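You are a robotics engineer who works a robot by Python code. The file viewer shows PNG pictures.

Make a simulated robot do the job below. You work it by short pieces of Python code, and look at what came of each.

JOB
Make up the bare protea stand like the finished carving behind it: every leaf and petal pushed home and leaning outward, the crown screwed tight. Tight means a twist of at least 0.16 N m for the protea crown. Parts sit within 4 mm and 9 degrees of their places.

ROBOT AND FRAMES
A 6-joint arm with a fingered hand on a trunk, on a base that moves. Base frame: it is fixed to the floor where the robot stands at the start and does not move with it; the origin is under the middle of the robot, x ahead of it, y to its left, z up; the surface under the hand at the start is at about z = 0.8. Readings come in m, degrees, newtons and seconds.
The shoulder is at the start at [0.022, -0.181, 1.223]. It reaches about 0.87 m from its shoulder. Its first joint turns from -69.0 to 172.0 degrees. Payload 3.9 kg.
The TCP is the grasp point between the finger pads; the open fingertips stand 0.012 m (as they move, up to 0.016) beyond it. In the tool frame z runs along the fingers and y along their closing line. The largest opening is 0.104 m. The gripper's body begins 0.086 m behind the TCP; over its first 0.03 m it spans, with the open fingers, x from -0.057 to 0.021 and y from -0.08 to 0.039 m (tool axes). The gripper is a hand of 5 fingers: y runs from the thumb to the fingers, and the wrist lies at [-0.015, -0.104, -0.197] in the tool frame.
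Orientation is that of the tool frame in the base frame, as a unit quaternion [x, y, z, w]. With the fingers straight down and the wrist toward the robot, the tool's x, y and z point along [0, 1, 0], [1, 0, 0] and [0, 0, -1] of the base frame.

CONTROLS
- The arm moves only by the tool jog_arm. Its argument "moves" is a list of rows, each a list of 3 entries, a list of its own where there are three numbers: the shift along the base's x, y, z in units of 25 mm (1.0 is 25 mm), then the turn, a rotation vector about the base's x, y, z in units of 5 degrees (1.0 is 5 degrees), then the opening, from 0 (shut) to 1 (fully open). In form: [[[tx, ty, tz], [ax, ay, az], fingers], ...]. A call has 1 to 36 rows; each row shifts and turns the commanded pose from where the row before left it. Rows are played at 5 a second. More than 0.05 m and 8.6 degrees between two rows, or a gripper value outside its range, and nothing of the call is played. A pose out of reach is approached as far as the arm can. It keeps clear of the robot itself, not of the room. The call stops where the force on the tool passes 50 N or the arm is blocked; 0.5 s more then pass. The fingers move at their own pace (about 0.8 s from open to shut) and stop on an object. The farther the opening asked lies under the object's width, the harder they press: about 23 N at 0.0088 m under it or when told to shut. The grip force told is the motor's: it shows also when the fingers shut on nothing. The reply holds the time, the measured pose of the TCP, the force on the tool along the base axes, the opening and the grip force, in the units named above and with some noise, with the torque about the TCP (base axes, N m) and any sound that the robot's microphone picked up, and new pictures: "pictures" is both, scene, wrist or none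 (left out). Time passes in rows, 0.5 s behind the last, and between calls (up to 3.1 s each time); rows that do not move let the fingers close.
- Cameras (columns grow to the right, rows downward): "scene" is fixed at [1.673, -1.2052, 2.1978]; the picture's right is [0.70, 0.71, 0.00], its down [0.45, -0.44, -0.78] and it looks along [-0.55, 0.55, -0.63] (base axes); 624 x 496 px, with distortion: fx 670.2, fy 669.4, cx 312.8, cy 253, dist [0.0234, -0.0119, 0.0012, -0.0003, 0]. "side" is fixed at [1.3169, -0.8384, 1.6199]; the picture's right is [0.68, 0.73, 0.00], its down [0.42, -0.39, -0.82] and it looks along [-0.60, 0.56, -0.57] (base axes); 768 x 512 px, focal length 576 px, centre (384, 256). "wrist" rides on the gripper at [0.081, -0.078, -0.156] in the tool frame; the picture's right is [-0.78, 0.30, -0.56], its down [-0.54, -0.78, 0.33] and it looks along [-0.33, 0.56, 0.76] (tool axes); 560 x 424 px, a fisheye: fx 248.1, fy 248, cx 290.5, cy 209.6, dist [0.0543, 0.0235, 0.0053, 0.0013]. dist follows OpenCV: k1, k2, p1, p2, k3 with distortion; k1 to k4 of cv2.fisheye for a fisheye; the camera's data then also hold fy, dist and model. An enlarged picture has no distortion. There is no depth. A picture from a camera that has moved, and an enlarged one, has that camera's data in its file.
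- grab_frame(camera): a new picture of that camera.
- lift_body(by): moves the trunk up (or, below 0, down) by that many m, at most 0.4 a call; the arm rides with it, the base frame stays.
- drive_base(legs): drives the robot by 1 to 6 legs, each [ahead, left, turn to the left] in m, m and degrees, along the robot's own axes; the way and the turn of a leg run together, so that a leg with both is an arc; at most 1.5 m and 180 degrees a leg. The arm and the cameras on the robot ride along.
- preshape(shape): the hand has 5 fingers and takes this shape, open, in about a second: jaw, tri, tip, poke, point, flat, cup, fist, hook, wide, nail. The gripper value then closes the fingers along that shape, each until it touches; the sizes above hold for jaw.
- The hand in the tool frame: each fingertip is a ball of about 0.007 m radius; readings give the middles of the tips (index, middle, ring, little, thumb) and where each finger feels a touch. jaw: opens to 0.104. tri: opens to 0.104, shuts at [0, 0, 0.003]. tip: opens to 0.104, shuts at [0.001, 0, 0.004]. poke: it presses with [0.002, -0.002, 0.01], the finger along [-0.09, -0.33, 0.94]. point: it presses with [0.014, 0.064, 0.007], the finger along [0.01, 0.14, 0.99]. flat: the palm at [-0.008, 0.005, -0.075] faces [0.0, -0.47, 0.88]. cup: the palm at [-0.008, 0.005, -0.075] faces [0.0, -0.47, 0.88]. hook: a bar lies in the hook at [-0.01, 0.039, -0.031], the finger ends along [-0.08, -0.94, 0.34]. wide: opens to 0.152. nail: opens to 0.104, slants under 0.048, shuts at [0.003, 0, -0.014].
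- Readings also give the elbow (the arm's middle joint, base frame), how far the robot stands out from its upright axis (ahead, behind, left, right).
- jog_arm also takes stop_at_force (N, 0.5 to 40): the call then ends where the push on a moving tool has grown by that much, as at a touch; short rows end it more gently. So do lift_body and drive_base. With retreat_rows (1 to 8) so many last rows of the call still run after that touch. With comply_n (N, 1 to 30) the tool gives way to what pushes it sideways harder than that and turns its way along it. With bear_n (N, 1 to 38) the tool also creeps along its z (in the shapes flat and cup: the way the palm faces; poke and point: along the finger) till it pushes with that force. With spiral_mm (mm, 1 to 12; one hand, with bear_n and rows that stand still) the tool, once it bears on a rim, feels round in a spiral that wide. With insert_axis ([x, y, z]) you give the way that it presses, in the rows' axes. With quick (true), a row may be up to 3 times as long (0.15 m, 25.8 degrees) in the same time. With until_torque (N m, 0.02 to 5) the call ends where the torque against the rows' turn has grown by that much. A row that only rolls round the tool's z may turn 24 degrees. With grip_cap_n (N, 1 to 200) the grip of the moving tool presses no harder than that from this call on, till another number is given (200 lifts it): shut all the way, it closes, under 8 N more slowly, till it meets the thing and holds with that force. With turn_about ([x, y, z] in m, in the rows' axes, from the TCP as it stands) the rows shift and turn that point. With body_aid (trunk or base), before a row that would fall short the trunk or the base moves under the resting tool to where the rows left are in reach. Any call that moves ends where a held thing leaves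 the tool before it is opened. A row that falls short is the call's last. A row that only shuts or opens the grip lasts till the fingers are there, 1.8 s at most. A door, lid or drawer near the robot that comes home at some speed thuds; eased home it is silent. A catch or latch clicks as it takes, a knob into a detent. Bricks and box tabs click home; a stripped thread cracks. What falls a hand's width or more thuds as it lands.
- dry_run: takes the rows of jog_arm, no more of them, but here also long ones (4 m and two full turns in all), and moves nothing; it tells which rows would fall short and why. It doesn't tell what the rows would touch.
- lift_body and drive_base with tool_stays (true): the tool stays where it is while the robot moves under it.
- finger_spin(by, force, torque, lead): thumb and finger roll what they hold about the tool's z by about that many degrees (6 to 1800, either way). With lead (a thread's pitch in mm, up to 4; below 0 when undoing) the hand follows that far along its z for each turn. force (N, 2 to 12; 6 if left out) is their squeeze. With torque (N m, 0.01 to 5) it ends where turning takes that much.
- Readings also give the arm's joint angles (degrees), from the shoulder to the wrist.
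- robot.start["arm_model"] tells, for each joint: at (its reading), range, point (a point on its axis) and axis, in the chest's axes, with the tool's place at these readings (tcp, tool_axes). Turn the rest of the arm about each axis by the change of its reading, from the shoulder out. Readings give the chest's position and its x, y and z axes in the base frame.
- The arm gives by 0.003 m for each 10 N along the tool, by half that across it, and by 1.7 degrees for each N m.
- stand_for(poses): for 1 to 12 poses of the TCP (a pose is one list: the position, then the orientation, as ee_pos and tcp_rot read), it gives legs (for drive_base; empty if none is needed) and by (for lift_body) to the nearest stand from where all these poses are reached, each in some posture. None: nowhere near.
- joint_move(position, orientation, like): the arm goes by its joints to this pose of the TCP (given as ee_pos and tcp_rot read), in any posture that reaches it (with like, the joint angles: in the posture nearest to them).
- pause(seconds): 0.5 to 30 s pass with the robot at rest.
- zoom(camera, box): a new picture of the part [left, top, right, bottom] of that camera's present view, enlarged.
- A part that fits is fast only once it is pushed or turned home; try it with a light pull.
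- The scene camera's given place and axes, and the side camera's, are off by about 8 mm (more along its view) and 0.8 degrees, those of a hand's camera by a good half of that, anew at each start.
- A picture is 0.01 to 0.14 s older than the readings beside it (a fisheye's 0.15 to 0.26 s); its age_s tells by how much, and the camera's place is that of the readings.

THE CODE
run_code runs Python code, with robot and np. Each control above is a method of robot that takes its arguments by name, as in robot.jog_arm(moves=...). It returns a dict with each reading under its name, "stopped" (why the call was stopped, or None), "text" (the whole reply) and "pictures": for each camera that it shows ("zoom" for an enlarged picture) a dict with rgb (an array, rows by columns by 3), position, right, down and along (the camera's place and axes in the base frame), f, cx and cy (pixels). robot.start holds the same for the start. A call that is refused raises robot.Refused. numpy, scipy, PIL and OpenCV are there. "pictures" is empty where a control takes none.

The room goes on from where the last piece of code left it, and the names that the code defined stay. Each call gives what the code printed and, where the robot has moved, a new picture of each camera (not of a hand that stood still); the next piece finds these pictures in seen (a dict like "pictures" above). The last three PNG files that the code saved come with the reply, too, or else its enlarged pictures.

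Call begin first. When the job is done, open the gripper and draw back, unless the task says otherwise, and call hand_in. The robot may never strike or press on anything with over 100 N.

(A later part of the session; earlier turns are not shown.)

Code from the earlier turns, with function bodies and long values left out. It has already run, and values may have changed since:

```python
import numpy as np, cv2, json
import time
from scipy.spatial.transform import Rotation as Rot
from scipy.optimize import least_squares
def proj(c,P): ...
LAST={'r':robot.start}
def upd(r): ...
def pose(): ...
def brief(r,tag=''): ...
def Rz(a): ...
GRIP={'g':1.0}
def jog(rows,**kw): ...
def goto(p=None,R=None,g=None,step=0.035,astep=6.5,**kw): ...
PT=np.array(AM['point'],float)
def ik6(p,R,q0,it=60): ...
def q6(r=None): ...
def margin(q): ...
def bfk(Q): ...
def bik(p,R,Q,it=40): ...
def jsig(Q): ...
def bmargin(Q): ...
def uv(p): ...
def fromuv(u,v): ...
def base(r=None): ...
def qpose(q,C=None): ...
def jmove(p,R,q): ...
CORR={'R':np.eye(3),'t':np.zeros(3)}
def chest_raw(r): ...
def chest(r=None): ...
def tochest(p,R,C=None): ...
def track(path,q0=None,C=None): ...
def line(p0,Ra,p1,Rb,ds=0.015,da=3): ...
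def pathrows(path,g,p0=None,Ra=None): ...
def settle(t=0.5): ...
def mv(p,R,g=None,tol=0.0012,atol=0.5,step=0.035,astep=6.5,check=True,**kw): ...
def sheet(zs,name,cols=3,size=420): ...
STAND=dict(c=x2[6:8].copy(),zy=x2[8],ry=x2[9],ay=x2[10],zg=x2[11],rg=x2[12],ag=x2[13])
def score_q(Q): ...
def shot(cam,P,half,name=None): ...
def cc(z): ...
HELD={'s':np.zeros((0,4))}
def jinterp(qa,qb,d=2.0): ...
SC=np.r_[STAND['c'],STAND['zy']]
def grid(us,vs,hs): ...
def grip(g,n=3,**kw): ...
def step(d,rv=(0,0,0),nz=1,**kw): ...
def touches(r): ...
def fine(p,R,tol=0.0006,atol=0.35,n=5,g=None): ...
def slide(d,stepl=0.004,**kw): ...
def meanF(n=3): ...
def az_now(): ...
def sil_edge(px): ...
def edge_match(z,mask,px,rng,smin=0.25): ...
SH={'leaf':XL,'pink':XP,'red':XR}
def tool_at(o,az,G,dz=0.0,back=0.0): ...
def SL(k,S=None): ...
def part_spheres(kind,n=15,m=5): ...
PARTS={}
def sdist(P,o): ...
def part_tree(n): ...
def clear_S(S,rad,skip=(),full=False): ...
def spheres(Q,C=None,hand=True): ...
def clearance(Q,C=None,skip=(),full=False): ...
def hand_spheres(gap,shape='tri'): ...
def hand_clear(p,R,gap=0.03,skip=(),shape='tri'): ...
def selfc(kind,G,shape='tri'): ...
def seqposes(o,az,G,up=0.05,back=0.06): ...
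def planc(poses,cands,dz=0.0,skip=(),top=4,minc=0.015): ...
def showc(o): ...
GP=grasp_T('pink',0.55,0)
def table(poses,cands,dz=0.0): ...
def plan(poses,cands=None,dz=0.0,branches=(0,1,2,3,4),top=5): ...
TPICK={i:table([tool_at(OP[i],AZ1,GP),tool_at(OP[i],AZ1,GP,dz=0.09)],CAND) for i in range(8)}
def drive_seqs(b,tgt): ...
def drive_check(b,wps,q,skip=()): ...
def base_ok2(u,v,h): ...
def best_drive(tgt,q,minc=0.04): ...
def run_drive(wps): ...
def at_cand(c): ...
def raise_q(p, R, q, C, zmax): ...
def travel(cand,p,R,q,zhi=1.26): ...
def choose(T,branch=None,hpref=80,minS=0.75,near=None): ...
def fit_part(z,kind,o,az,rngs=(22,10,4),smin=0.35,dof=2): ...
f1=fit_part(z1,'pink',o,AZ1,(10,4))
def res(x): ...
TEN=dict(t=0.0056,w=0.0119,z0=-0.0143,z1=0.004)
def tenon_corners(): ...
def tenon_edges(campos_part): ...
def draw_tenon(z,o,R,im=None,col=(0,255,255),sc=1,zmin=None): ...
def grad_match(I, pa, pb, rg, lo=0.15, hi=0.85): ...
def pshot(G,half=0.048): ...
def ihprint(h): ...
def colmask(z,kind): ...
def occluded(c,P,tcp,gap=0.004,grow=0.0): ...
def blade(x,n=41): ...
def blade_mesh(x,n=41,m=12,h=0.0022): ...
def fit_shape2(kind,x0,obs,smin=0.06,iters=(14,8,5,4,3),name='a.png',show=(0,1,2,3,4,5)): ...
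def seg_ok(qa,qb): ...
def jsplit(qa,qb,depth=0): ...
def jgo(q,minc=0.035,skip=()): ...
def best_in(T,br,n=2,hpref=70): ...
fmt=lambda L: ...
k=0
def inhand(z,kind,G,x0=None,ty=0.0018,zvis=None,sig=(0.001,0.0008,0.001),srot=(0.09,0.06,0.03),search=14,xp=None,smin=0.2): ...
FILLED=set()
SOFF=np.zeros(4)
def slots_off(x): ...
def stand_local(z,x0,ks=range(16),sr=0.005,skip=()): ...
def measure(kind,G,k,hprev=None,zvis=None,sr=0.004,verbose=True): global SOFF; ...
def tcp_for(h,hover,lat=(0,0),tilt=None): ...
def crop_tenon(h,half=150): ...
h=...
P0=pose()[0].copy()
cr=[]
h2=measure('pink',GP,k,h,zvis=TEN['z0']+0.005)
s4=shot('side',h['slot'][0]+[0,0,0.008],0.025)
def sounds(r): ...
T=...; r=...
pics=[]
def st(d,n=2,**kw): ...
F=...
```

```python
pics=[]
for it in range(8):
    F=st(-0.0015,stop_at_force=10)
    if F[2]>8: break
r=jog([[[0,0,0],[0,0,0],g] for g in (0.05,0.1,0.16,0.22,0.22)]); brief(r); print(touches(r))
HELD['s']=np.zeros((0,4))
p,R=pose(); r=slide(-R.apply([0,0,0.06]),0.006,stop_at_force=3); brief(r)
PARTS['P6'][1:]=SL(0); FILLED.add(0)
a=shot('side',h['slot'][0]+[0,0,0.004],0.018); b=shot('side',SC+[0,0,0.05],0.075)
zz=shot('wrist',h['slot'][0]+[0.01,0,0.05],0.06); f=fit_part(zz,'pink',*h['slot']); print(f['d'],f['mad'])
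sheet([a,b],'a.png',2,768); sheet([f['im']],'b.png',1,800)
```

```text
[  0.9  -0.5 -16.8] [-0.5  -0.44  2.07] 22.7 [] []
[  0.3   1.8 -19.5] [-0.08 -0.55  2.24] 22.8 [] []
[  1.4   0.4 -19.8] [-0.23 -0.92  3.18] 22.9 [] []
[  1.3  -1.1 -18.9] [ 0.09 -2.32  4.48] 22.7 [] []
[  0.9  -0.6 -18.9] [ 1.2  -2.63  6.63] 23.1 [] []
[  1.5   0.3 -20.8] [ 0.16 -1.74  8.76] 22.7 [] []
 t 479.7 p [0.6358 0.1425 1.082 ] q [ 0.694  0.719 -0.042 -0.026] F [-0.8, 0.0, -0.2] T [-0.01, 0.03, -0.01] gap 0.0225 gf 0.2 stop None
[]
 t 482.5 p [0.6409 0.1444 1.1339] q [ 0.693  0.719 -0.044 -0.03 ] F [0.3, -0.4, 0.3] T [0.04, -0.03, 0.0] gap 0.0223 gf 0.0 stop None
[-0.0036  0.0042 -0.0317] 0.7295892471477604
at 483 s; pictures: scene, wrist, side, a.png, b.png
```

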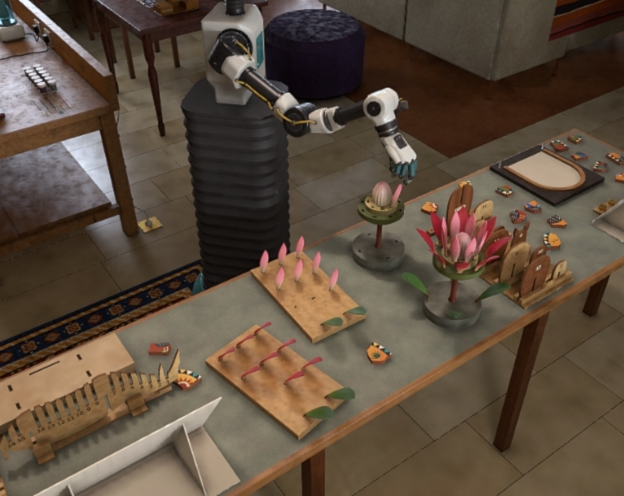

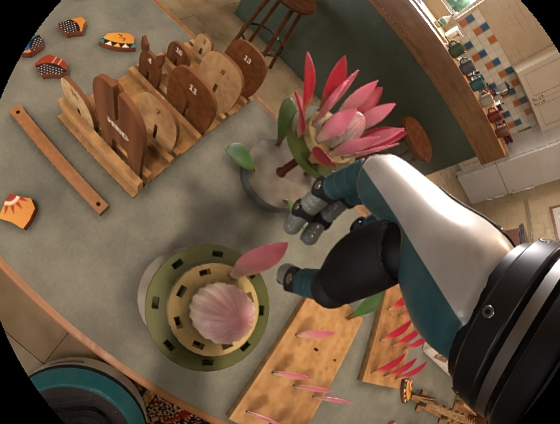

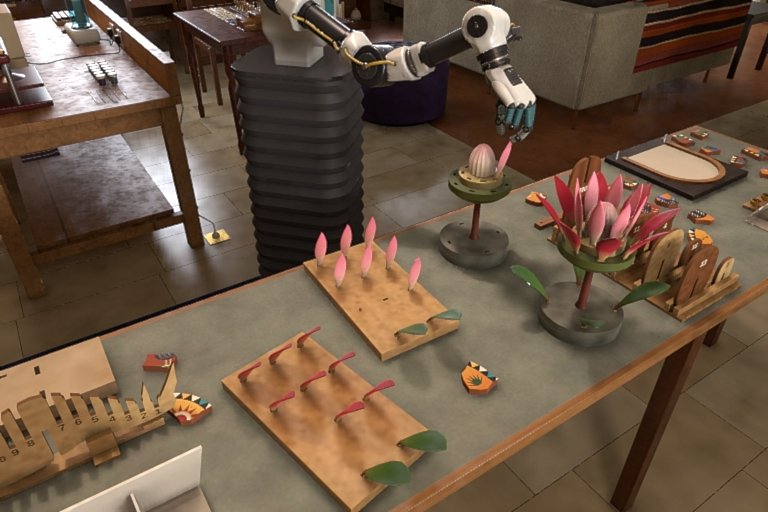

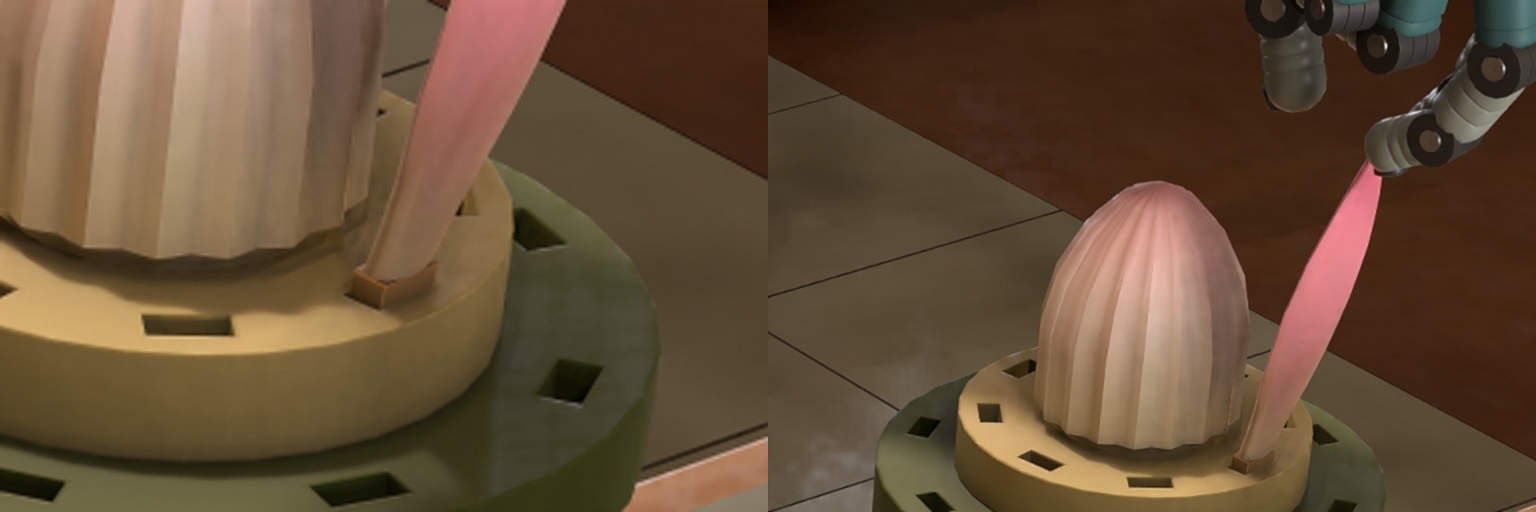

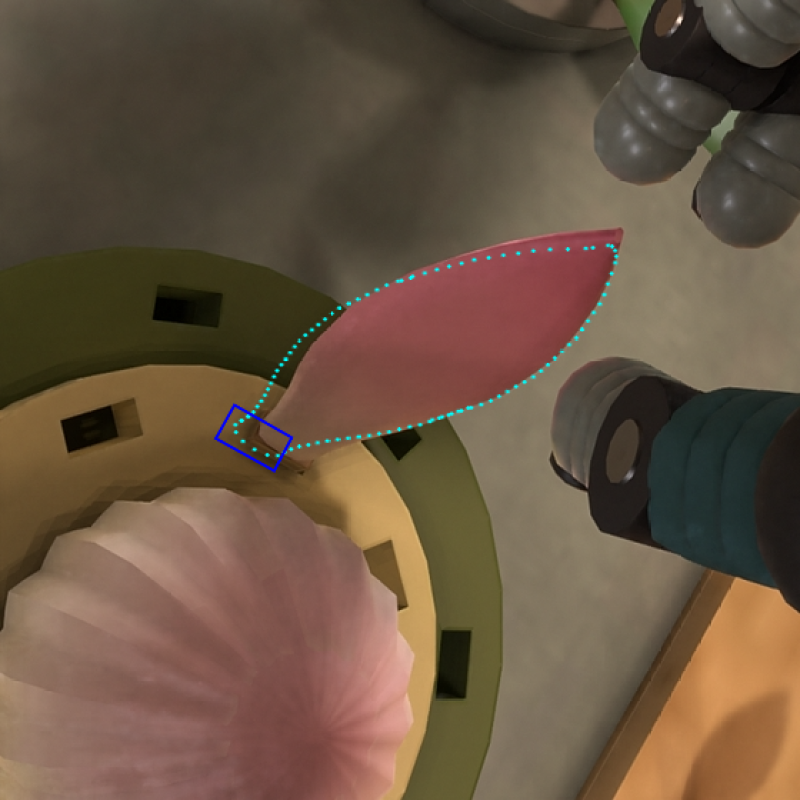

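```python
def seated(z,kind,so,saz,smin=0.2,occ_gap=None,rngs=(22,10,5)):
    # lean (about the tenon's middle) and height of a part that stands in a slot
    c=cc(z); mask=colmask(z,kind); M=blade_mesh(SH[kind]); Mf=M.reshape(-1,3); x=np.zeros(3); piv=np.array([0,0,-0.007]); k_=c['f']/1400 if z['cam']=='wrist' else 1
    def W(x,P): return so+Rz(saz).apply(Rot.from_rotvec([x[0],x[1],0]).apply(P-piv)+piv+[0,0,x[2]])
    for rg in rngs:
        m=edge_match(z,mask,proj(c,W(x,Mf)).reshape(*M.shape[:2],2),rg*k_,smin)
        if len(m)<8: return None
        PB=Mf[m[:,0].astype(int)]
        s=least_squares(lambda x:np.r_[((proj(c,W(x,PB))-m[:,1:3])*m[:,3:5]).sum(1)/k_,x[2]/0.0005],x,x_scale=[.02,.02,.001],loss='cauchy',f_scale=max(1.2,rg/5)); x=s.x
    im=np.asarray(z['rgb']).copy(); px=proj(c,W(x,Mf)); idx,_=sil_edge(px.reshape(*M.shape[:2],2))
    for u,v in px[idx]: cv2.circle(im,(int(u*16),int(v*16)),12,(0,255,255),-1,cv2.LINE_AA,4)
    draw_tenon(z,W(x,np.zeros(3)),Rz(saz)*Rot.from_rotvec([x[0],x[1],0]),im,zmin=0)
    return dict(tilt=np.degrees(x[:2]).round(1),dz=round(x[2]*1000,1),mad=round(float(np.median(np.abs(s.fun))),2),im=im)
def relocate(k,sr=0.004):
    global SOFF
    zc=STAND['zb'] if k>=16 else 1.012; zs=shot('wrist',np.r_[STAND['c']+SOFF[:2],zc]*0.75+SL(k)[0]*0.25,0.082 if k<16 else 0.095)
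    x,n,e=stand_local(zs,SOFF,range(16) if k<16 else range(16,20),sr)
    if x is not None: SOFF=x
    return n
settle(); print(relocate(0),SOFF); so,saz=slots_off(SOFF)[0]
zz=shot('wrist',so+[0.01,0,0.05],0.06); f=seated(zz,'pink',so,saz); print(f['tilt'],f['dz'],f['mad'])
ss=shot('side',so+[0.01,0,0.05],0.06); xs,n,e=stand_local(shot('side',SC,0.06),np.zeros(4)); print(xs,n,e); f2=seated(ss,'pink',*slots_off(xs)[0]); print(f2['tilt'],f2['dz'],f2['mad'])
sheet([f['im'],f2['im']],'a.png',2,800)
```

```text
[1, 2, 3, 4, 5, 8, 9, 10, 11, 12, 13, 14] [-0.0024 -0.0001 -0.0009 -0.9496]
[-2.4  0.6] -2.0 0.48
[-0.004   0.0053 -0.0029 -1.1769] [4, 5, 6, 7, 8, 9, 12, 13, 14, 15] 0.12748118616910548
[-4.3 -0.9] -3.0 0.25
at 483 s; pictures: scene, wrist, side, a.png
```

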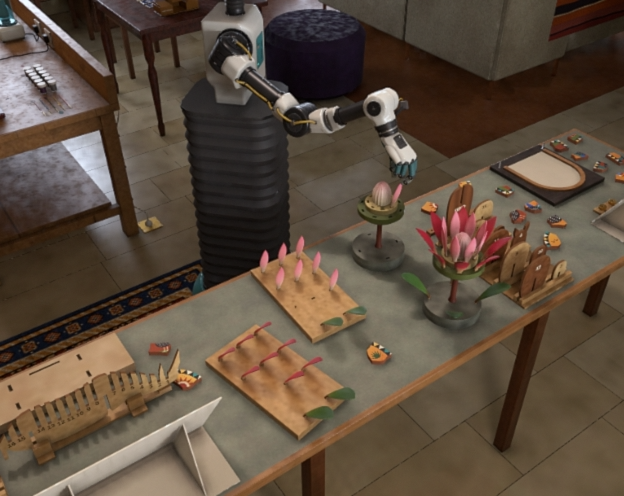

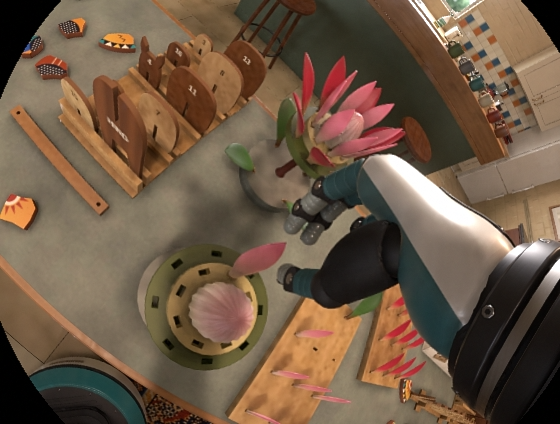

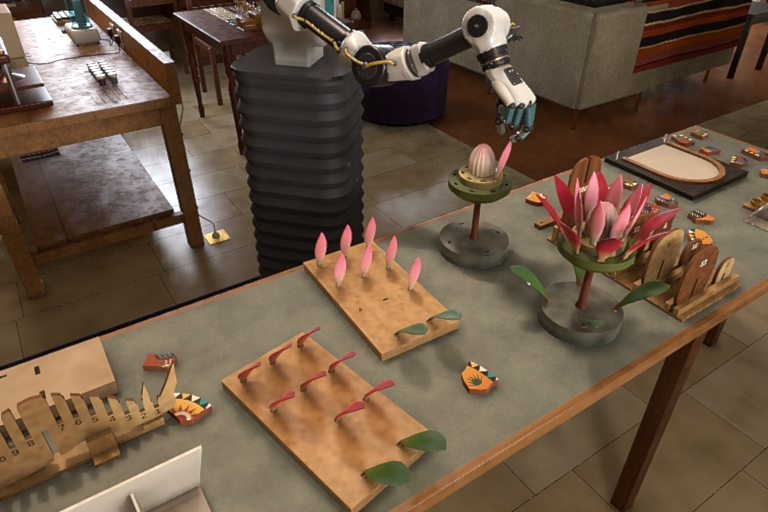

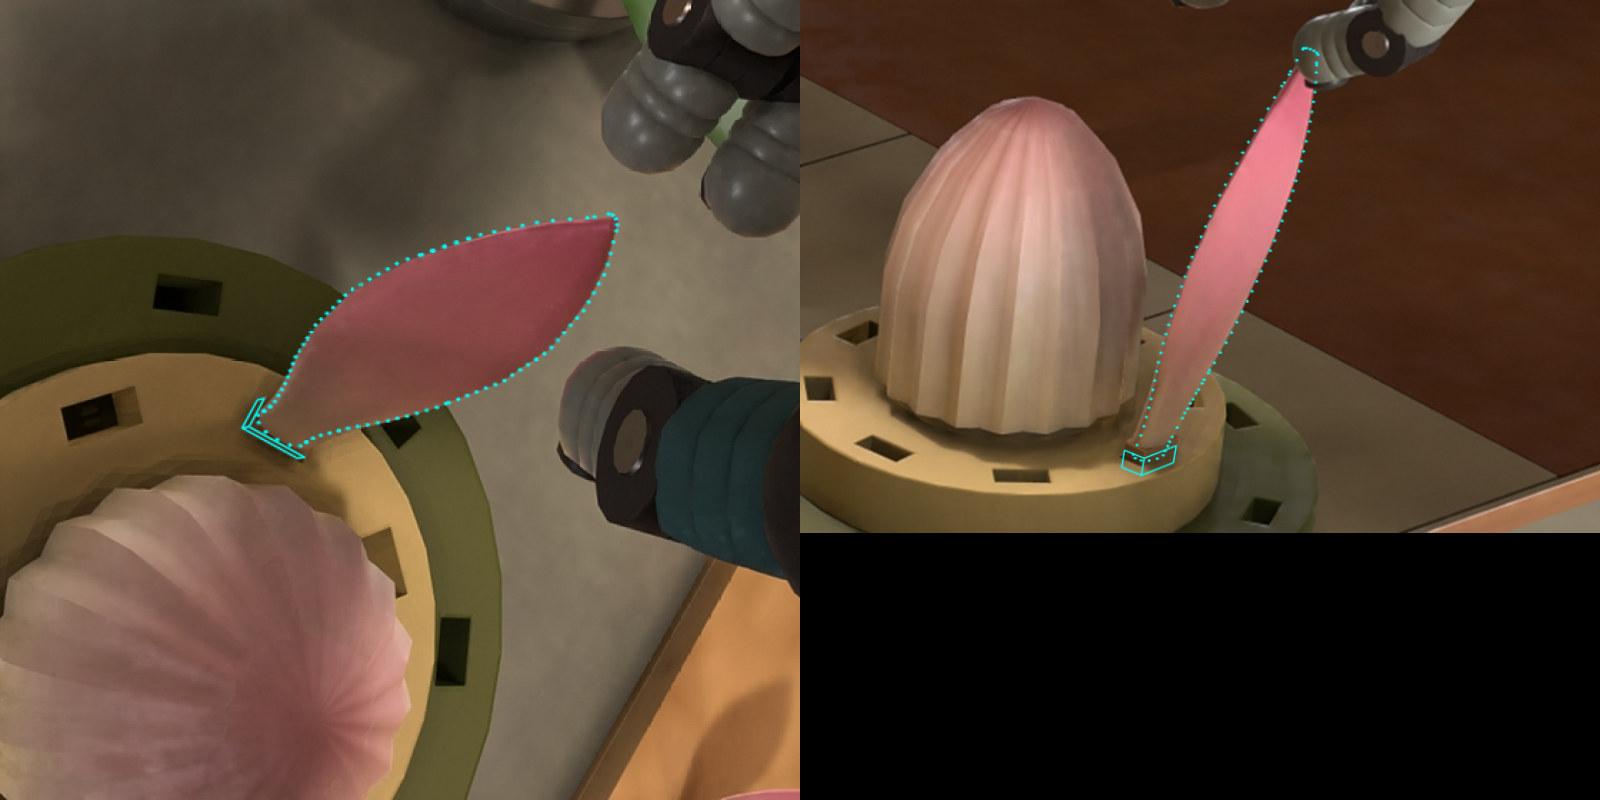

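```python
for a in('ay','ag','ab'): STAND[a]-=0.95
SOFF[3]=0; PARTS['P6'][1:]=SL(0)
OPEN={'pink':0.24,'red':0.28,'leaf':0.30}
XEXP={'pink':np.r_[np.radians([6,0,1.2]),0.0008,0.0017,0.0005],'red':np.r_[0,0,0,0,0.0015,0],'leaf':np.r_[0,0,0,0,0.0015,0]}
def held_spheres(kind,G):
    C,th,w=blade(SH[kind],9); P=np.r_[[[0,0,-0.009],[0,0,0.0]],C[1:]]; return np.c_[G[1].inv().apply(P-G[0]),np.r_[0.009,0.009,np.maximum(w[1:],0.007)]]
def pick(name,G,cand,q,back=0.07,show=True):
    kind,o,az=PARTS[name]
    if abs(GRIP['g']-OPEN[kind])>0.01: grip(OPEN[kind],2)
    ph,Rh=tool_at(o,az,G,back=back); travel(cand,ph,Rh,q); settle()
    mid=o+Rz(az).apply(blade(SH[kind],3)[0][1]); z=shot('wrist',mid,0.065); f=fit_part(z,kind,o,az,(30,12,4))
    print(name,'found',(f['d']*[1e3,1e3,1]).round(1),f['n'],round(f['mad'],2))
    if f['n']<30 or f['mad']>1.2 or np.hypot(*f['d'][:2])>0.012: sheet([f['im']],'a.png',1,800); raise RuntimeError('poor fit')
    o=f['o']; pg,Rg=tool_at(o,az,G); mv(*tool_at(o,az,G,back=back-0.012))
    r=slide(pg-pose()[0],0.006,stop_at_force=3)
    if r['stopped']: raise RuntimeError('touched on the way down')
    settle(); z1=shot('wrist',o+Rz(az).apply(blade(SH[kind],4)[0][1]),0.055); f1=fit_part(z1,kind,o,az,(12,4))
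    if f1 and f1['n']>25 and f1['mad']<1.2 and np.hypot(*f1['d'][:2])<0.003: o=f1['o']
    pg,Rg=tool_at(o,az,G); e=fine(pg+Rg.apply([0,0.0007,0]),Rg,0.0008,0.5,3)
    r=jog([[[0,0,0],[0,0,0],g] for g in (0.14,0.09,0.06,0.03,0.0,0.0,0.0,0.0)]); print('  closed',r['finger_gap'],r['grasp_force'],r['mean force'],touches(r))
    if r['finger_gap']<0.0012 or touches(r)==[]: raise RuntimeError('no grip')
    r=slide([0,0,0.024],0.002,stop_at_force=6)
    if r['stopped']: raise RuntimeError('stuck in the tray')
    PARTS[name][1]=None; HELD.update(s=held_spheres(kind,G),name=name,G=G,kind=kind,o=o)
    p,R=pose(); p2,_=raise_q(p,R,q6(),None,p[2]+0.115); mv(p2,R,step=0.025); print('  lifted to',pose()[0],LAST['r']['grasp_force'])
    return f1
def expect(kind,G,k):
    x=XEXP[kind]; Ri=G[1].inv(); oi=-Ri.apply(G[0]); gp=np.array([0,0,0.003]); D=Rot.from_rotvec(x[:3])
    return dict(x=x,T=(gp+D.apply(oi-gp)+x[3:],D*Ri),slot=SL(k))
def arrive(k,cand,q,hover=0.085):
    global SOFF
    kind,G=HELD['kind'],HELD['G']; h=expect(kind,G,k); p,R=tcp_for(h,hover,(0.004,0)); travel(cand,p,R,q); settle(); SOFF=np.zeros(4)
    h=measure(kind,G,k,h,sr=0.007); return h
i=7; L=best_in(TPICK[i],(False,True),1)[0]; print(fmt([L])); t0=time.time()
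f1=pick('P%d'%i,GP,L[2],L[3]); print(time.time()-t0); sheet([f1['im']],'a.png',1,700)
```

```text
[(0.96, (-0.12, -0.03, 50.0), [17, 56, 49, -139, 61, -149])]
Traceback (most recent call last):
  File "code90", line 35, in <module>
    f1=pick('P%d'%i,GP,L[2],L[3]); print(time.time()-t0); sheet([f1['im']],'a.png',1,700)
  File "code90", line 10, in pick
    ph,Rh=tool_at(o,az,G,back=back); travel(cand,ph,Rh,q); settle()
                                     ~~~~~~^^^^^^^^^^^^^^
  File "code68", line 51, in travel
    if w is not None and clearance(qh)[0]>0.04: jgo(qh)
                                                ~~~^^^^
  File "code78", line 16, in jgo
    if np.abs(q6()-v).max()>10: raise RuntimeError('posture differs %s %s'%(q6(),v))
                                ^^^^^^^^^^^^^^^^^^^^^^^^^^^^^^^^^^^^^^^^^^^^^^^^^^^^
RuntimeError: posture differs [-28.7 128.1  58.2 -75.3 -34.4   1.4] [ 59.573   49.6375  57.875  -85.8911  23.3459 -87.9794]
at 492 s; pictures: scene, wrist, side
```

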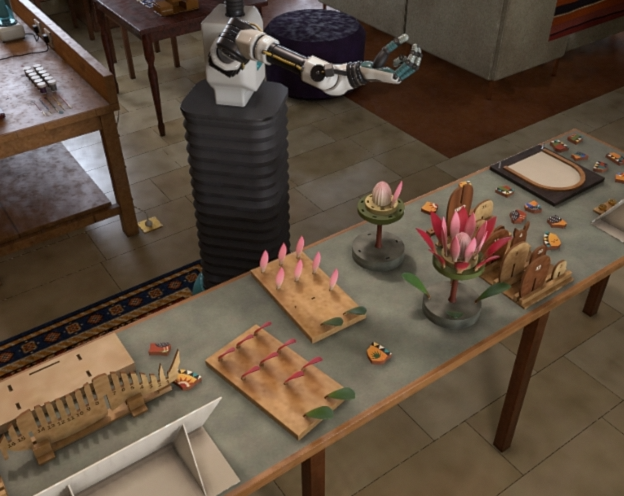

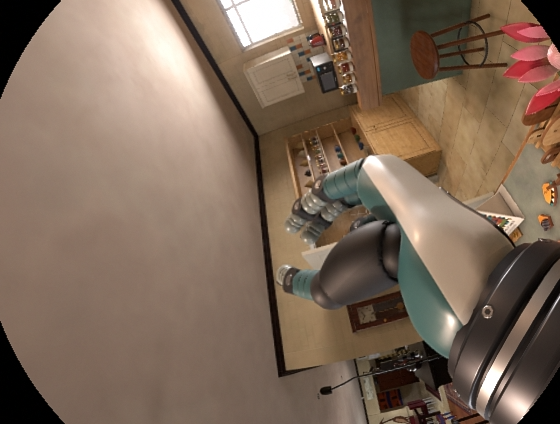

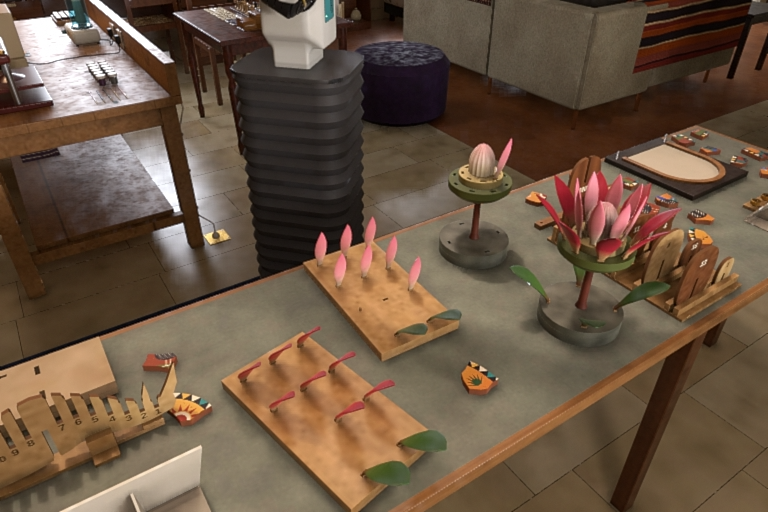

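```python
print(pose()[0],q6(),clearance(q6()))
QP=np.array([-5,120,80,-75,75,-40.]); print(qpose(QP)[0],clearance(jinterp(q6(),QP)),seg_ok(q6(),QP))
try:
    r=jmove(*qpose(QP),QP)
except robot.Refused as e: print('refused',e)
print(q6(),pose()[0],sounds(LAST['r']))
```

```text
[0.683  0.0844 1.5675] [-28.7 128.1  58.2 -75.3 -34.4   1.4] (0.3302063848633056, 'crown2')
[ 0.5378 -0.0013  1.2968] (0.22708404225942608, 'crown2') True
[ -5.7 120.5  79.2 -74.2  74.9 -40.6] [ 0.5384 -0.0017  1.2968] []
at 495 s; pictures: scene, wrist, side
```

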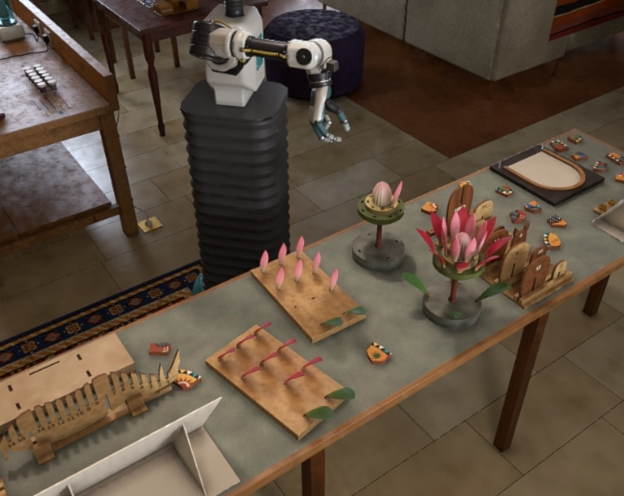

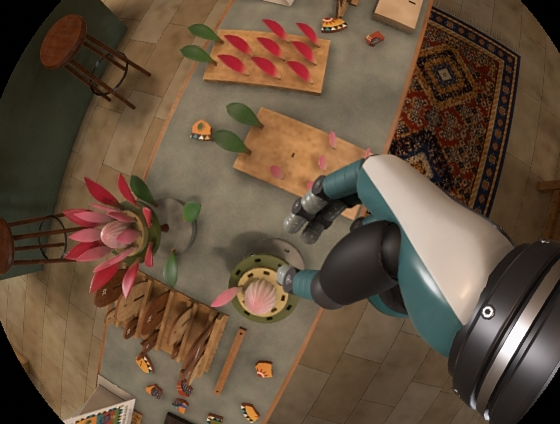

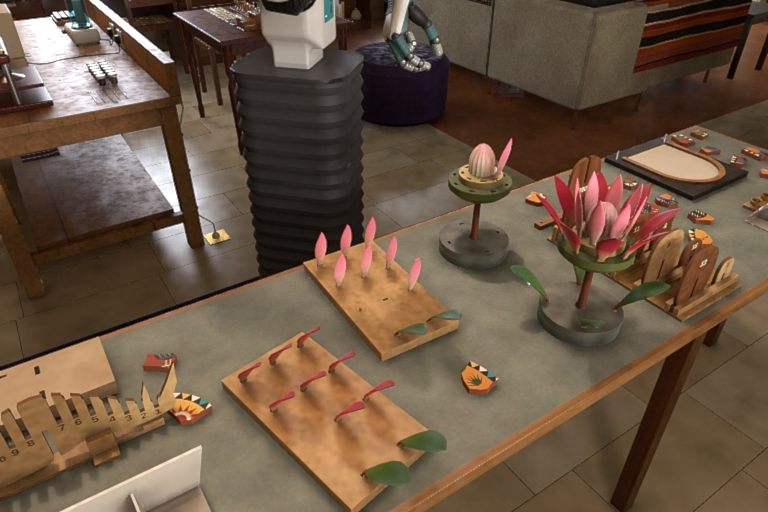

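```python
w=best_drive((-0.04,-0.42,80.0),q6()); print(w); run_drive(w); print(pose()[0],base())
def chest_local(r=None):
    r=r or LAST['r']; b=base(r); Cp,Cr=chest_raw(r); M=Rz(-b[2]).as_matrix(); return M@(Cp-[b[0],b[1],0]),Rot.from_matrix(M@Cr).as_rotvec(degrees=True)
settle(); TR=[chest_local()]; print(TR[-1],LAST['r']['trunk travel left (down, up)'],LAST['r']['stands out'])
for it in range(4):
    r=upd(robot.lift_body(by=-0.07)); settle(); TR.append(chest_local()); print(TR[-1],pose()[0],q6(),r['trunk travel left (down, up)'],r['stands out'],sounds(r),clearance(q6()))
```

```text
[(np.float64(-0.110198), np.float64(-0.40725399999999995), np.float64(34.5)), (np.float64(-0.110198), np.float64(-0.40725399999999995), 80.0)]
[ 0.4861 -0.0408  1.2968] [-0.1042 -0.396  80.2   ]
(array([-0.0352, -0.0012,  1.3355]), array([0.2334, 0.1411, 0.0117])) [-0.433, 0.024] [0.482, 0.31, 0.284, 0.574]
(array([-0.0288, -0.002 ,  1.264 ]), array([0.2361, 1.4519, 0.0131])) [ 0.4866 -0.0413  1.2277] [ -5.4 123.3  81.4 -72.8  73.9 -38. ] [-0.363, 0.094] [0.483, 0.31, 0.284, 0.575] [] (0.21729973195034205, 'crown2')
(array([-0.0163, -0.0014,  1.1935]), array([0.2353, 4.1939, 0.0193])) [ 0.4861 -0.0412  1.1574] [  1.1 121.   83.4 -75.8  76.8 -37.3] [-0.293, 0.164] [0.483, 0.31, 0.284, 0.574] [] (0.1838197338483204, 'bowl')
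(array([ 0.0031, -0.0006,  1.1233]), array([0.2346, 8.3055, 0.027 ])) [ 0.4854 -0.0407  1.0881] [ 11.4 116.9  86.3 -80.5  81.7 -36.3] [-0.223, 0.234] [0.483, 0.31, 0.284, 0.577] [] (0.13231444316861504, 'P5')
(array([ 0.0284, -0.0016,  1.0506]), array([ 0.2349, 13.7432,  0.039 ])) [ 0.4868 -0.0402  1.0172] [ 27.  110.1  90.1 -87.9  90.6 -35.6] [-0.153, 0.304] [0.482, 0.31, 0.284, 0.585] [] (0.06843261219074898, 'P5')
at 511 s; pictures: scene, wrist, side
```

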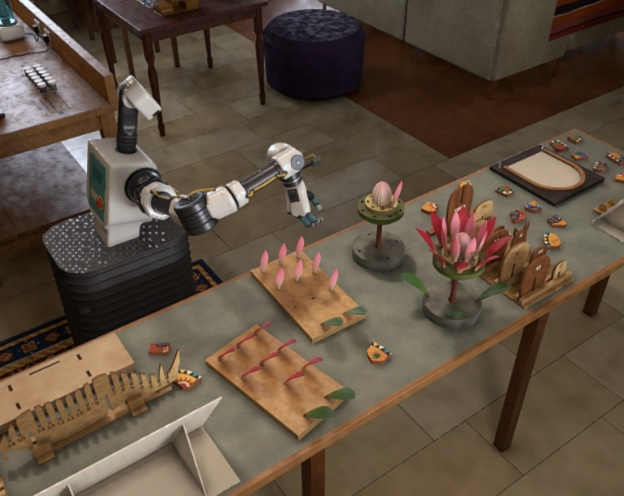

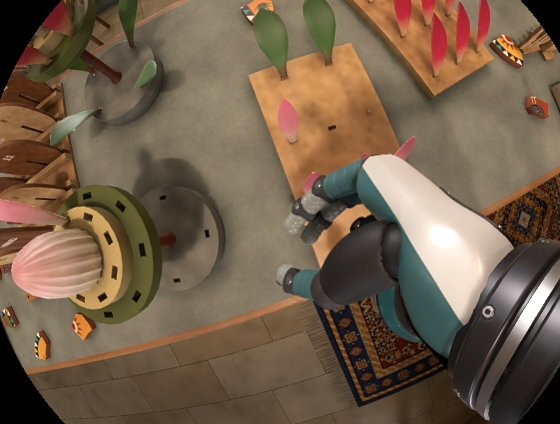

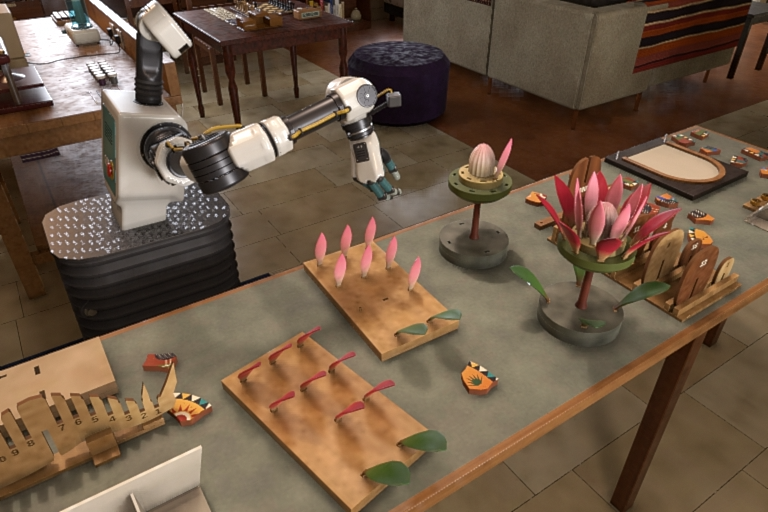

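```python
TRH=np.array([t[0][2] for t in TR])[::-1]; TRX=np.array([t[0][0] for t in TR])[::-1]; TRP=np.array([t[1][1] for t in TR])[::-1]
from scipy.interpolate import PchipInterpolator
fX=PchipInterpolator(TRH,TRX); fP=PchipInterpolator(TRH,TRP); HTOP=1.335
def Hnow(): return float(LAST['r']['chest position'][2])
def chest_at(x,y,h,H=None):
    H=Hnow() if H is None else H; M=Rz(h).as_matrix(); Cp=np.array([x,y,0])+M@[float(fX(H)),-0.001,H]; Cr=M@Rot.from_rotvec(np.radians([0.23,float(fP(H)),0])).as_matrix()
    return Cp+Cr@CORR['t'],Cr@CORR['R']
def Cof(c): return chest_at(*fromuv(c[0],c[1]),c[2],c[3])
UPS=np.array([[-25,120,80,-60,65,q7] for q7 in(-110,0,110)],float)
def plan(poses,cands,seeds=UPS,upplus=True):
    Cs=[Cof(c) for c in cands]; Cp=np.array([c[0] for c in Cs]); Cr=np.array([c[1] for c in Cs]); ns=len(seeds)
    Q=np.tile(seeds,(len(cands),1)); sc=np.full(len(Q),-1.)
    w=poses[0][0]+poses[0][1].apply([-0.015,-0.104,-0.197]); dd=np.linalg.norm(np.einsum('nji,nj->ni',Cr,w-Cp)-PT[1],axis=1)
    idx=np.where(np.repeat((dd<0.66)&(dd>0.25),ns))[0]; sc[idx]=9; Q0=Q
    for k,(p,R) in enumerate(poses):
        if len(idx)==0: return []
        pc=np.einsum('nji,nj->ni',Cr,p-Cp); Rc=Cr.transpose(0,2,1)@R.as_matrix()
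        Qn,ok=bik(pc[idx//ns],Rc[idx//ns],Q[idx],26 if k==0 else 12)
        if k: ok&=np.abs(Qn-Q[idx]).max(1)<45
        if upplus: ok&=(Qn[:,1]>95)&(Qn[:,4]>15)
        Q[idx]=Qn; sc[idx]=np.where(ok,np.minimum(sc[idx],score_q(Qn)),-1)
        if k==0: Q0=Q.copy()
        idx=idx[ok]
    out=[]; seenq={}
    for i in np.argsort(-sc):
        if sc[i]<0: break
        L=seenq.setdefault(i//ns,[])
        if any(np.abs(o-Q0[i]).max()<3 for o in L): continue
        L.append(Q0[i]); out.append((float(sc[i]),cands[i//ns],Q0[i]))
    return out
def grid4(us,vs,hs,Hs): return [c+(float(H),) for c in grid(us,vs,hs) for H in Hs]
def best_stand(poses,Hs,hs=(50,65,80,95),us=np.arange(-0.16,0.165,0.04),skip=(),n=1,seeds=UPS,upplus=True,cap=0.95,minarm=0.03,dv=(-0.65,0.35)):
    v0=uv(poses[0][0])[1]; o=plan(poses,grid4(us,np.round(v0/0.05)*0.05+np.arange(dv[0],dv[1],0.05),hs,Hs),seeds,upplus); b=base(); ub=uv(b)
    o.sort(key=lambda x:-(min(x[0],cap)-0.0015*abs(x[1][2]-80)-0.05*np.hypot(x[1][0]-ub[0],x[1][1]-ub[1])+0.1*x[1][3]-0.3*max(0,x[1][0]-0.06))); out=[]
    for s,c,q in o:
        S,rad=spheres(q,Cof(c)); a=clear_S(S[:,-7:],rad[-7:],skip)
        if a[0]>minarm: out.append((s,c,q,a))
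        if len(out)>=n: break
    return out
def jjog(q,dq=7.0):
    """follow a straight line in joint space by tool rows (same posture branch)"""
    qa=q6(); Q=jinterp(qa,q,0.5); Cp,Cr=chest(); P,Rm,_,_=bfk(Q); P=Cp+P@Cr.T; Rs=Rot.from_matrix(Cr@Rm)
    p0,Ra=pose(); P=P+(p0-P[0])*np.linspace(1,0,len(P))[:,None]
    path=[]; last=0
    for i in range(1,len(Q)):
        k=0.5 if (len(path)==0 or i>len(Q)-12) else 1
        if i==len(Q)-1 or np.linalg.norm(P[i]-P[last])>0.036*k or np.degrees((Rs[i]*Rs[last].inv()).magnitude())>7.2*k or np.abs(Q[i]-Q[last]).max()>dq*k: path.append((P[i],Rs[i])); last=i
    r=jog(pathrows(path,GRIP['g']))
    if r['stopped']: raise RuntimeError('stopped '+r['stopped'])
    if np.abs(q6()-q).max()>12: raise RuntimeError('posture differs %s %s %s'%(q6(),q,sounds(r)))
    return r
def path_good(Q,minc,C=None,skip=()):
    return Q is not None and bmargin(Q).min()>3 and jsig(Q).min()>0.028 and clearance(Q,C,skip)[0]>minc
def lift_path(H):
    p,R=pose(); b=base(); H0=Hnow(); q=q6(); out=[]
    for Hh in np.linspace(H0,H,max(2,int(abs(H-H0)/0.02)+1)):
        C=chest_at(*b,Hh); q,ok=ik6(*tochest(p+[0,0,Hh-H0],R,C),q)
        if not ok or margin(q)<3: return None
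        out.append(clearance(q,C)[0])
    return min(out)
def lift_to(H,minc=0.03):
    if abs(H-Hnow())<0.015: return
    c=lift_path(H)
    if c is None or c<min(minc,clearance(q6())[0]-0.003): raise RuntimeError('lift not clear %s'%c)
    r=upd(robot.lift_body(by=float(H-Hnow())))
    if r['stopped']: raise RuntimeError('lift stopped '+r['stopped'])
def travel(cand,p,R,q,zhi=1.27):
    p=np.asarray(p,float)
    if at_cand(cand) and abs(Hnow()-cand[3])<0.03:
        Q=track(line(*pose(),p,R))
        if Q is not None and np.abs(Q[-1]-q).max()<40 and path_good(Q,min(0.03,clearance(Q[-1])[0]-0.002,clearance(q6())[0]-0.002)): return mv(p,R)
    # 1 up
    p0,Ra=pose(); p2,_=raise_q(p0,Ra,q6(),None,zhi-(HTOP-Hnow()))
    if p2[2]>p0[2]+0.005:
        if clearance(track(line(p0,Ra,p2,Ra)))[0]<min(0.02,clearance(q6())[0]-0.003): raise RuntimeError('way up not clear')
        mv(p2,Ra)
    lift_to(HTOP)
    # 2 the posture that stands over the target with the trunk up
    C=Cof(cand); q1,ok=ik6(*tochest(p,R,C),q); assert ok
    ph,qh=raise_q(p,R,q1,C,zhi-(HTOP-cand[3])); pt=ph+[0,0,HTOP-cand[3]]; qt=qh
    for Hh in np.linspace(cand[3],HTOP,6): qt,ok=ik6(*tochest(ph+[0,0,Hh-cand[3]],R,Cof(cand[:3]+(Hh,))),qt); assert ok,'no posture with the trunk up'
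    def swing():
        Q=jinterp(q6(),qt,3)
        if not path_good(Q,0.035): return False
        jjog(qt); return True
    if at_cand(cand): assert swing(),'swing not clear'
    else:
        w=best_drive(cand,qt)
        if w is not None and swing(): run_drive(w)
        else:
            w=best_drive(cand,q6()); assert w is not None,'no drive'; run_drive(w); assert swing(),'swing not clear'
    qq,ok=ik6(*tochest(pt,R),q6())
    if ok and np.linalg.norm(pose()[0][:2]-pt[:2])>0.004: mv(pt,R)
    lift_to(cand[3])
    Q=track(line(*pose(),p,R))
    if Q is None or clearance(Q)[0]<min(0.02,clearance(Q[-1])[0]-0.004): raise RuntimeError('way down not clear %s'%(None if Q is None else clearance(Q),))
    return mv(p,R,step=0.025)
def pick_stand(name,G,back=0.07,n=1,Hs=(1.05,1.12,1.19),**kw):
    kind,o,az=PARTS[name]; return best_stand([tool_at(o,az,G),tool_at(o,az,G,back=back),tool_at(o,az,G,dz=0.08),tool_at(o,az,G,dz=0.14)],Hs,n=n,skip=[name],**kw)
def put_stand(k,kind,G,n=1,Hs=(HTOP,1.27),hover=0.085,**kw):
    h=expect(kind,G,k); return best_stand([tcp_for(h,-0.018),tcp_for(h,0.03),tcp_for(h,hover)],Hs,n=n,**kw)
t0=time.time()
for i in (7,3,0,2): print('pick',i,end=''); showc(pick_stand('P%d'%i,GP))
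for k in range(1,8): print('put',k,end=''); showc(put_stand(k,'pink',GP))
print(time.time()-t0)
```

```text
pick 7  0.98 (0.04, -0.45, 80.0, 1.12) [-28. 121.  68. -76.  61. -98.] 0.185 bowl
pick 3  0.98 (-0.04, -0.55, 80.0, 1.19) [-41. 120.  72. -78.  52. -90.] 0.228 dino
pick 0  1.00 (-0.08, -0.55, 80.0, 1.19) [-39. 125.  81. -81.  52. -79.] 0.246 dino
pick 2  1.00 (-0.04, -0.4, 80.0, 1.19) [-36. 125.  90. -86.  54. -70.] 0.167 bowl
put 1  0.86 (0.08, -0.15, 80.0, 1.335) [ -29.  115.   87.  -87.   38. -134.] 0.133 P6
put 2  0.94 (0.08, -0.2, 80.0, 1.27) [-34. 122.  78. -31.  36. 143.] 0.1 P6
put 3  0.95 (0.08, -0.15, 80.0, 1.335) [-39. 116.  83. -22.  47.  90.] 0.084 P6
put 4  1.00 (0.04, -0.15, 80.0, 1.27) [-34. 119.  73. -27.  81.  54.] 0.085 P6
put 5  0.94 (0.08, -0.15, 80.0, 1.335) [-44. 125.  79. -37.  81.  18.] 0.1 P6
put 6  0.96 (-0.04, 0.15, 50.0, 1.335) [-35. 123.  89. -78.  80. -35.] 0.13 P6
put 7  0.99 (-0.04, -0.15, 80.0, 1.335) [-42. 120.  64. -78.  71. -70.] 0.143 P6
17.411837100982666
at 511 s; pictures: none, as the robot has not moved
```

```python
s,c,q,_=pick_stand('P7',GP)[0]; t0=time.time()
f1=pick('P7',GP,c,q); print(time.time()-t0); sheet([f1['im']],'a.png',1,700)
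```

```text
P7 found [-0.4  1.   0.8] 66 0.44
  closed 0.0051 23.6 [-1.22, 0.03, 0.29] ['touch: [[0.0075, 0.0036, 0.0032], [-0.0076, 0.0032, 0.0022], -, -, [0.0006, -0.001, 0.001]]']
  lifted to [ 0.6233 -0.1102  1.0233] 23.0
27.550251483917236
at 540 s; pictures: scene, wrist, side, a.png
```

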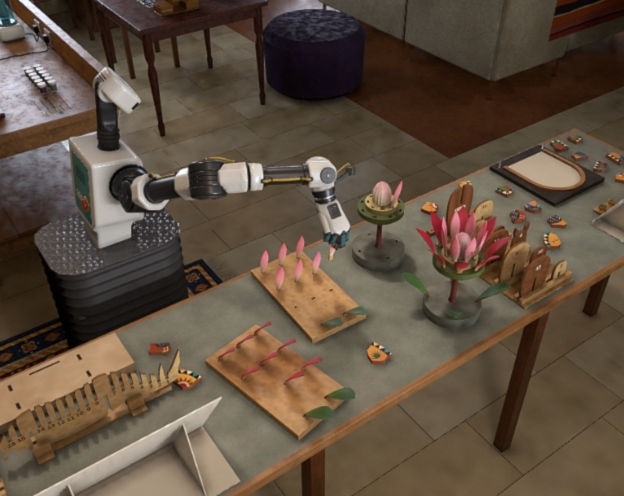

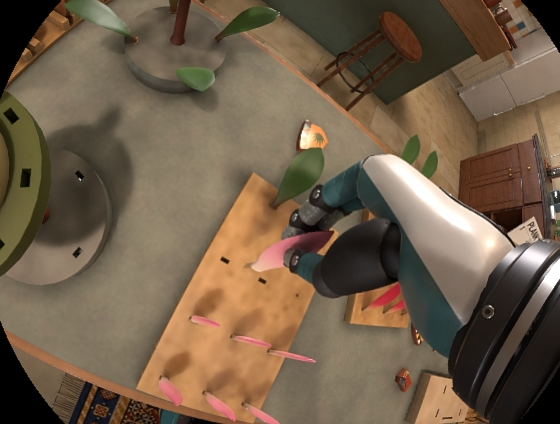

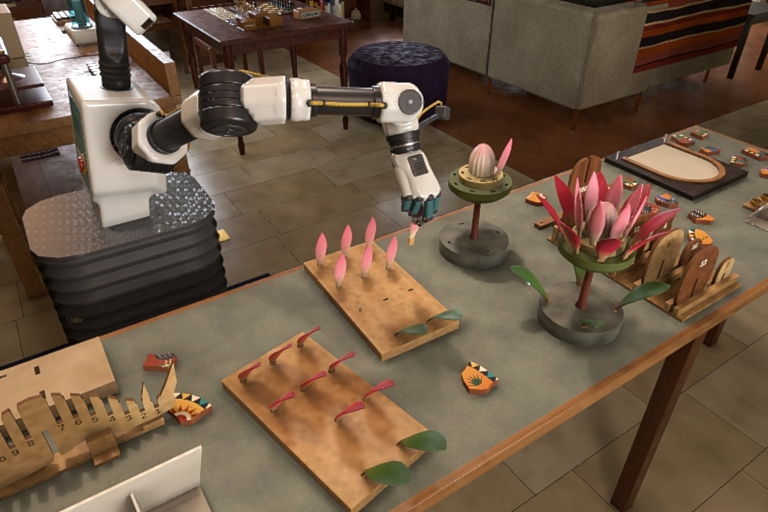

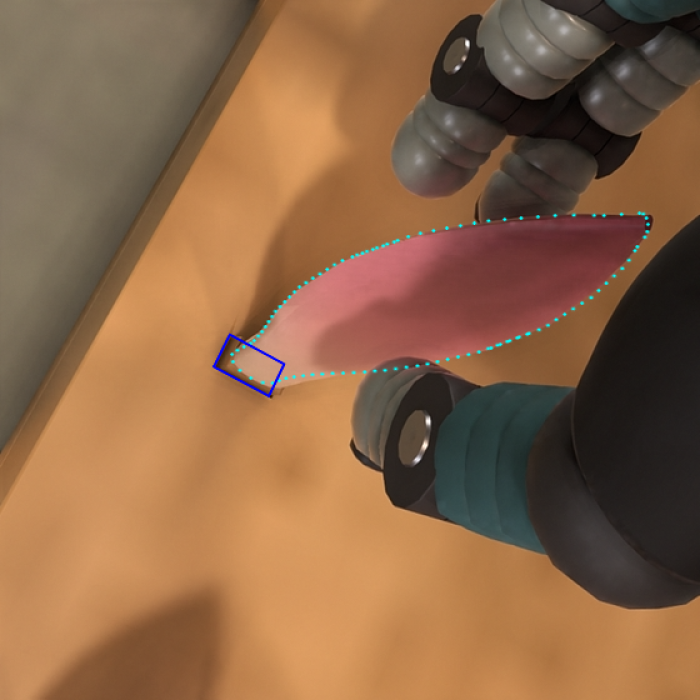

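```python
TEN.update(t=0.0059,w=0.0120,z0=-0.0148,z1=0.0038)
def okh(h): return h['nt']>=6 and h['et']<1.0 and h['nb']>25 and h['eb']<2.6 and h['ns']
def align(k,h,hover=0.002,tol=0.0003,n=7):
    kind,G=HELD['kind'],HELD['G']; cr=[]
    if h['err'][2]>0.04:
        p,R=tcp_for(h,h['err'][2],(0.001,0)); mv(p,R,step=0.01,astep=3)
        p,R=tcp_for(h,0.03,(0.001,0)); r=slide(p-pose()[0],0.005,stop_at_force=3); assert not r['stopped'],'touched'
        settle(); h=measure(kind,G,k,h)
    if h['err'][2]>0.008:
        p,R=tcp_for(h,h['err'][2]); goto(p,R,step=0.004,astep=2)
        p,R=tcp_for(h,0.005); r=slide(p-pose()[0],0.004,stop_at_force=3); assert not r['stopped'],'touched'
        settle(); h=measure(kind,G,k,h)
    for it in range(n):
        cr.append(crop_tenon(h))
        if not okh(h): print('measurement doubtful'); return h,cr,False
        e=h['err']; big=np.abs(h['rot']).max()>1.2
        if np.abs(e[:2]).max()<tol*(1+it/6) and 0.0003<e[2]<0.0035 and np.abs(h['rot']).max()<2: return h,cr,True
        if big: p,R=tcp_for(h,hover+0.001); goto(p,R,step=0.003,astep=1.5)
        else:
            d=np.r_[-e[:2],hover-e[2]]; d=d*np.where(np.abs(d)>0.0015,0.9,0.7); step(Rz(h['slot'][1]).apply(d),nz=0)
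        settle(); h=measure(kind,G,k,h)
    cr.append(crop_tenon(h)); return h,cr,np.abs(h['err'][:2]).max()<0.0008
k=1; s,c,q,_=put_stand(k,'pink',GP)[0]; t0=time.time()
h=arrive(k,c,q); im0=h['im']; print(okh(h))
h,cr,ok=align(k,h); print(ok,time.time()-t0)
sheet([im0,h['im']],'a.png',2,800); sheet(cr,'b.png',4,400)
```

```text
err mm [ 5.47 -3.58 87.18] rot [-1.9 -1.2  0.4] | hand [ 4.8 -2.2  1. ] [-0.8  0.8  0.5] 56 1.2 10 0.55 | stand [-0.2 -0.6 -0.6 -0.1] [1, 2, 3, 4, 5, 6, 8, 9, 10, 11, 12, 13, 14, 15] 0.16
[1, 2, 3, 4, 5, 6, 8, 9, 10, 11, 12, 13, 14, 15]
err mm [ 1.21 -0.36 29.61] rot [-0.1 -0.3  0.5] | hand [ 4.5 -2.   0.8] [-1.1  0.6  0.4] 55 1.4 10 0.43 | stand [-0.5 -0.5 -0.2  0.1] [1, 2, 3, 4, 5, 6, 9, 10, 11, 12, 13, 14, 15] 0.15
err mm [0.74 0.12 5.64] rot [ 0.1 -0.2  0.3] | hand [ 4.6 -2.   0.5] [-1.2  0.8  0.8] 54 1.2 10 0.63 | stand [-1.4 -0.9  0.4  0. ] [1, 2, 3, 4, 5, 6, 9, 10, 11, 12, 13, 14, 15] 0.12
err mm [ 0.33 -0.67  1.93] rot [ 0.1 -0.2  0.4] | hand [ 4.6 -1.9  0.4] [-1.3  0.9  0.8] 53 1.1 10 0.65 | stand [-0.3 -0.8  0.   0. ] [2, 3, 4, 5, 6, 9, 10, 11, 12, 13, 14, 15] 0.13
err mm [0.6  0.67 2.36] rot [ 0.1 -0.2  0.3] | hand [ 4.6 -2.   0.5] [-1.3  0.9  0.8] 54 1.1 10 0.82 | stand [-0.5 -1.2 -0.   0. ] [2, 3, 4, 5, 9, 10, 11, 12, 13, 14, 15] 0.08
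err mm [0.95 1.71 1.07] rot [ 2.5 -1.2  4.8] | hand [ 3.6 -0.4 -4.3] [-1.2  0.8  1.2] 58 1.6 10 0.53 | stand [-0.6 -0.4 -0.7  0. ] [2, 3, 4, 5, 6, 9, 10, 11, 12, 13, 14, 15] 0.14
err mm [ 0.02 -1.18  3.06] rot [-1.7  0.2 -1.4] | hand [ 3.6 -1.8 -3. ] [-1.6  0.5  1. ] 57 1.1 10 0.47 | stand [-0.9 -0.7  0.2 -0.1] [2, 3, 4, 5, 9, 10, 11, 12, 13, 14, 15] 0.14
err mm [-0.02  3.17  2.47] rot [ 3.2 -1.2  4.5] | hand [ 2.2  0.2 -8. ] [-1.1  0.3  1.4] 67 0.9 10 0.41 | stand [-0.7 -0.5 -0.2  0. ] [2, 3, 4, 5, 9, 10, 11, 12, 13, 14, 15] 0.07
err mm [1.57 2.2  3.72] rot [-2.6  1.8 -9.4] | hand [ 4.2 -0.3  1.7] [2.2 2.5 0.5] 32 1.5 8 0.48 | stand [-1.6 -1.1 -0.3  0.1] [2, 3, 4, 5, 9, 10, 11, 12, 13] 0.09
err mm [-1.4  -6.96  5.43] rot [-3.5 -0.5  0.2] | hand [ 3.7 -4.   2.1] [-0.8  1.8 -0.2] 16 2.4 6 0.44 | stand [-1.1 -0.5 -0.  -0. ] [2, 3, 4, 5, 6, 9, 10, 11, 12, 13, 14, 15] 0.15
False 70.03518438339233
at 570 s; pictures: scene, wrist, side, a.png, b.png
```

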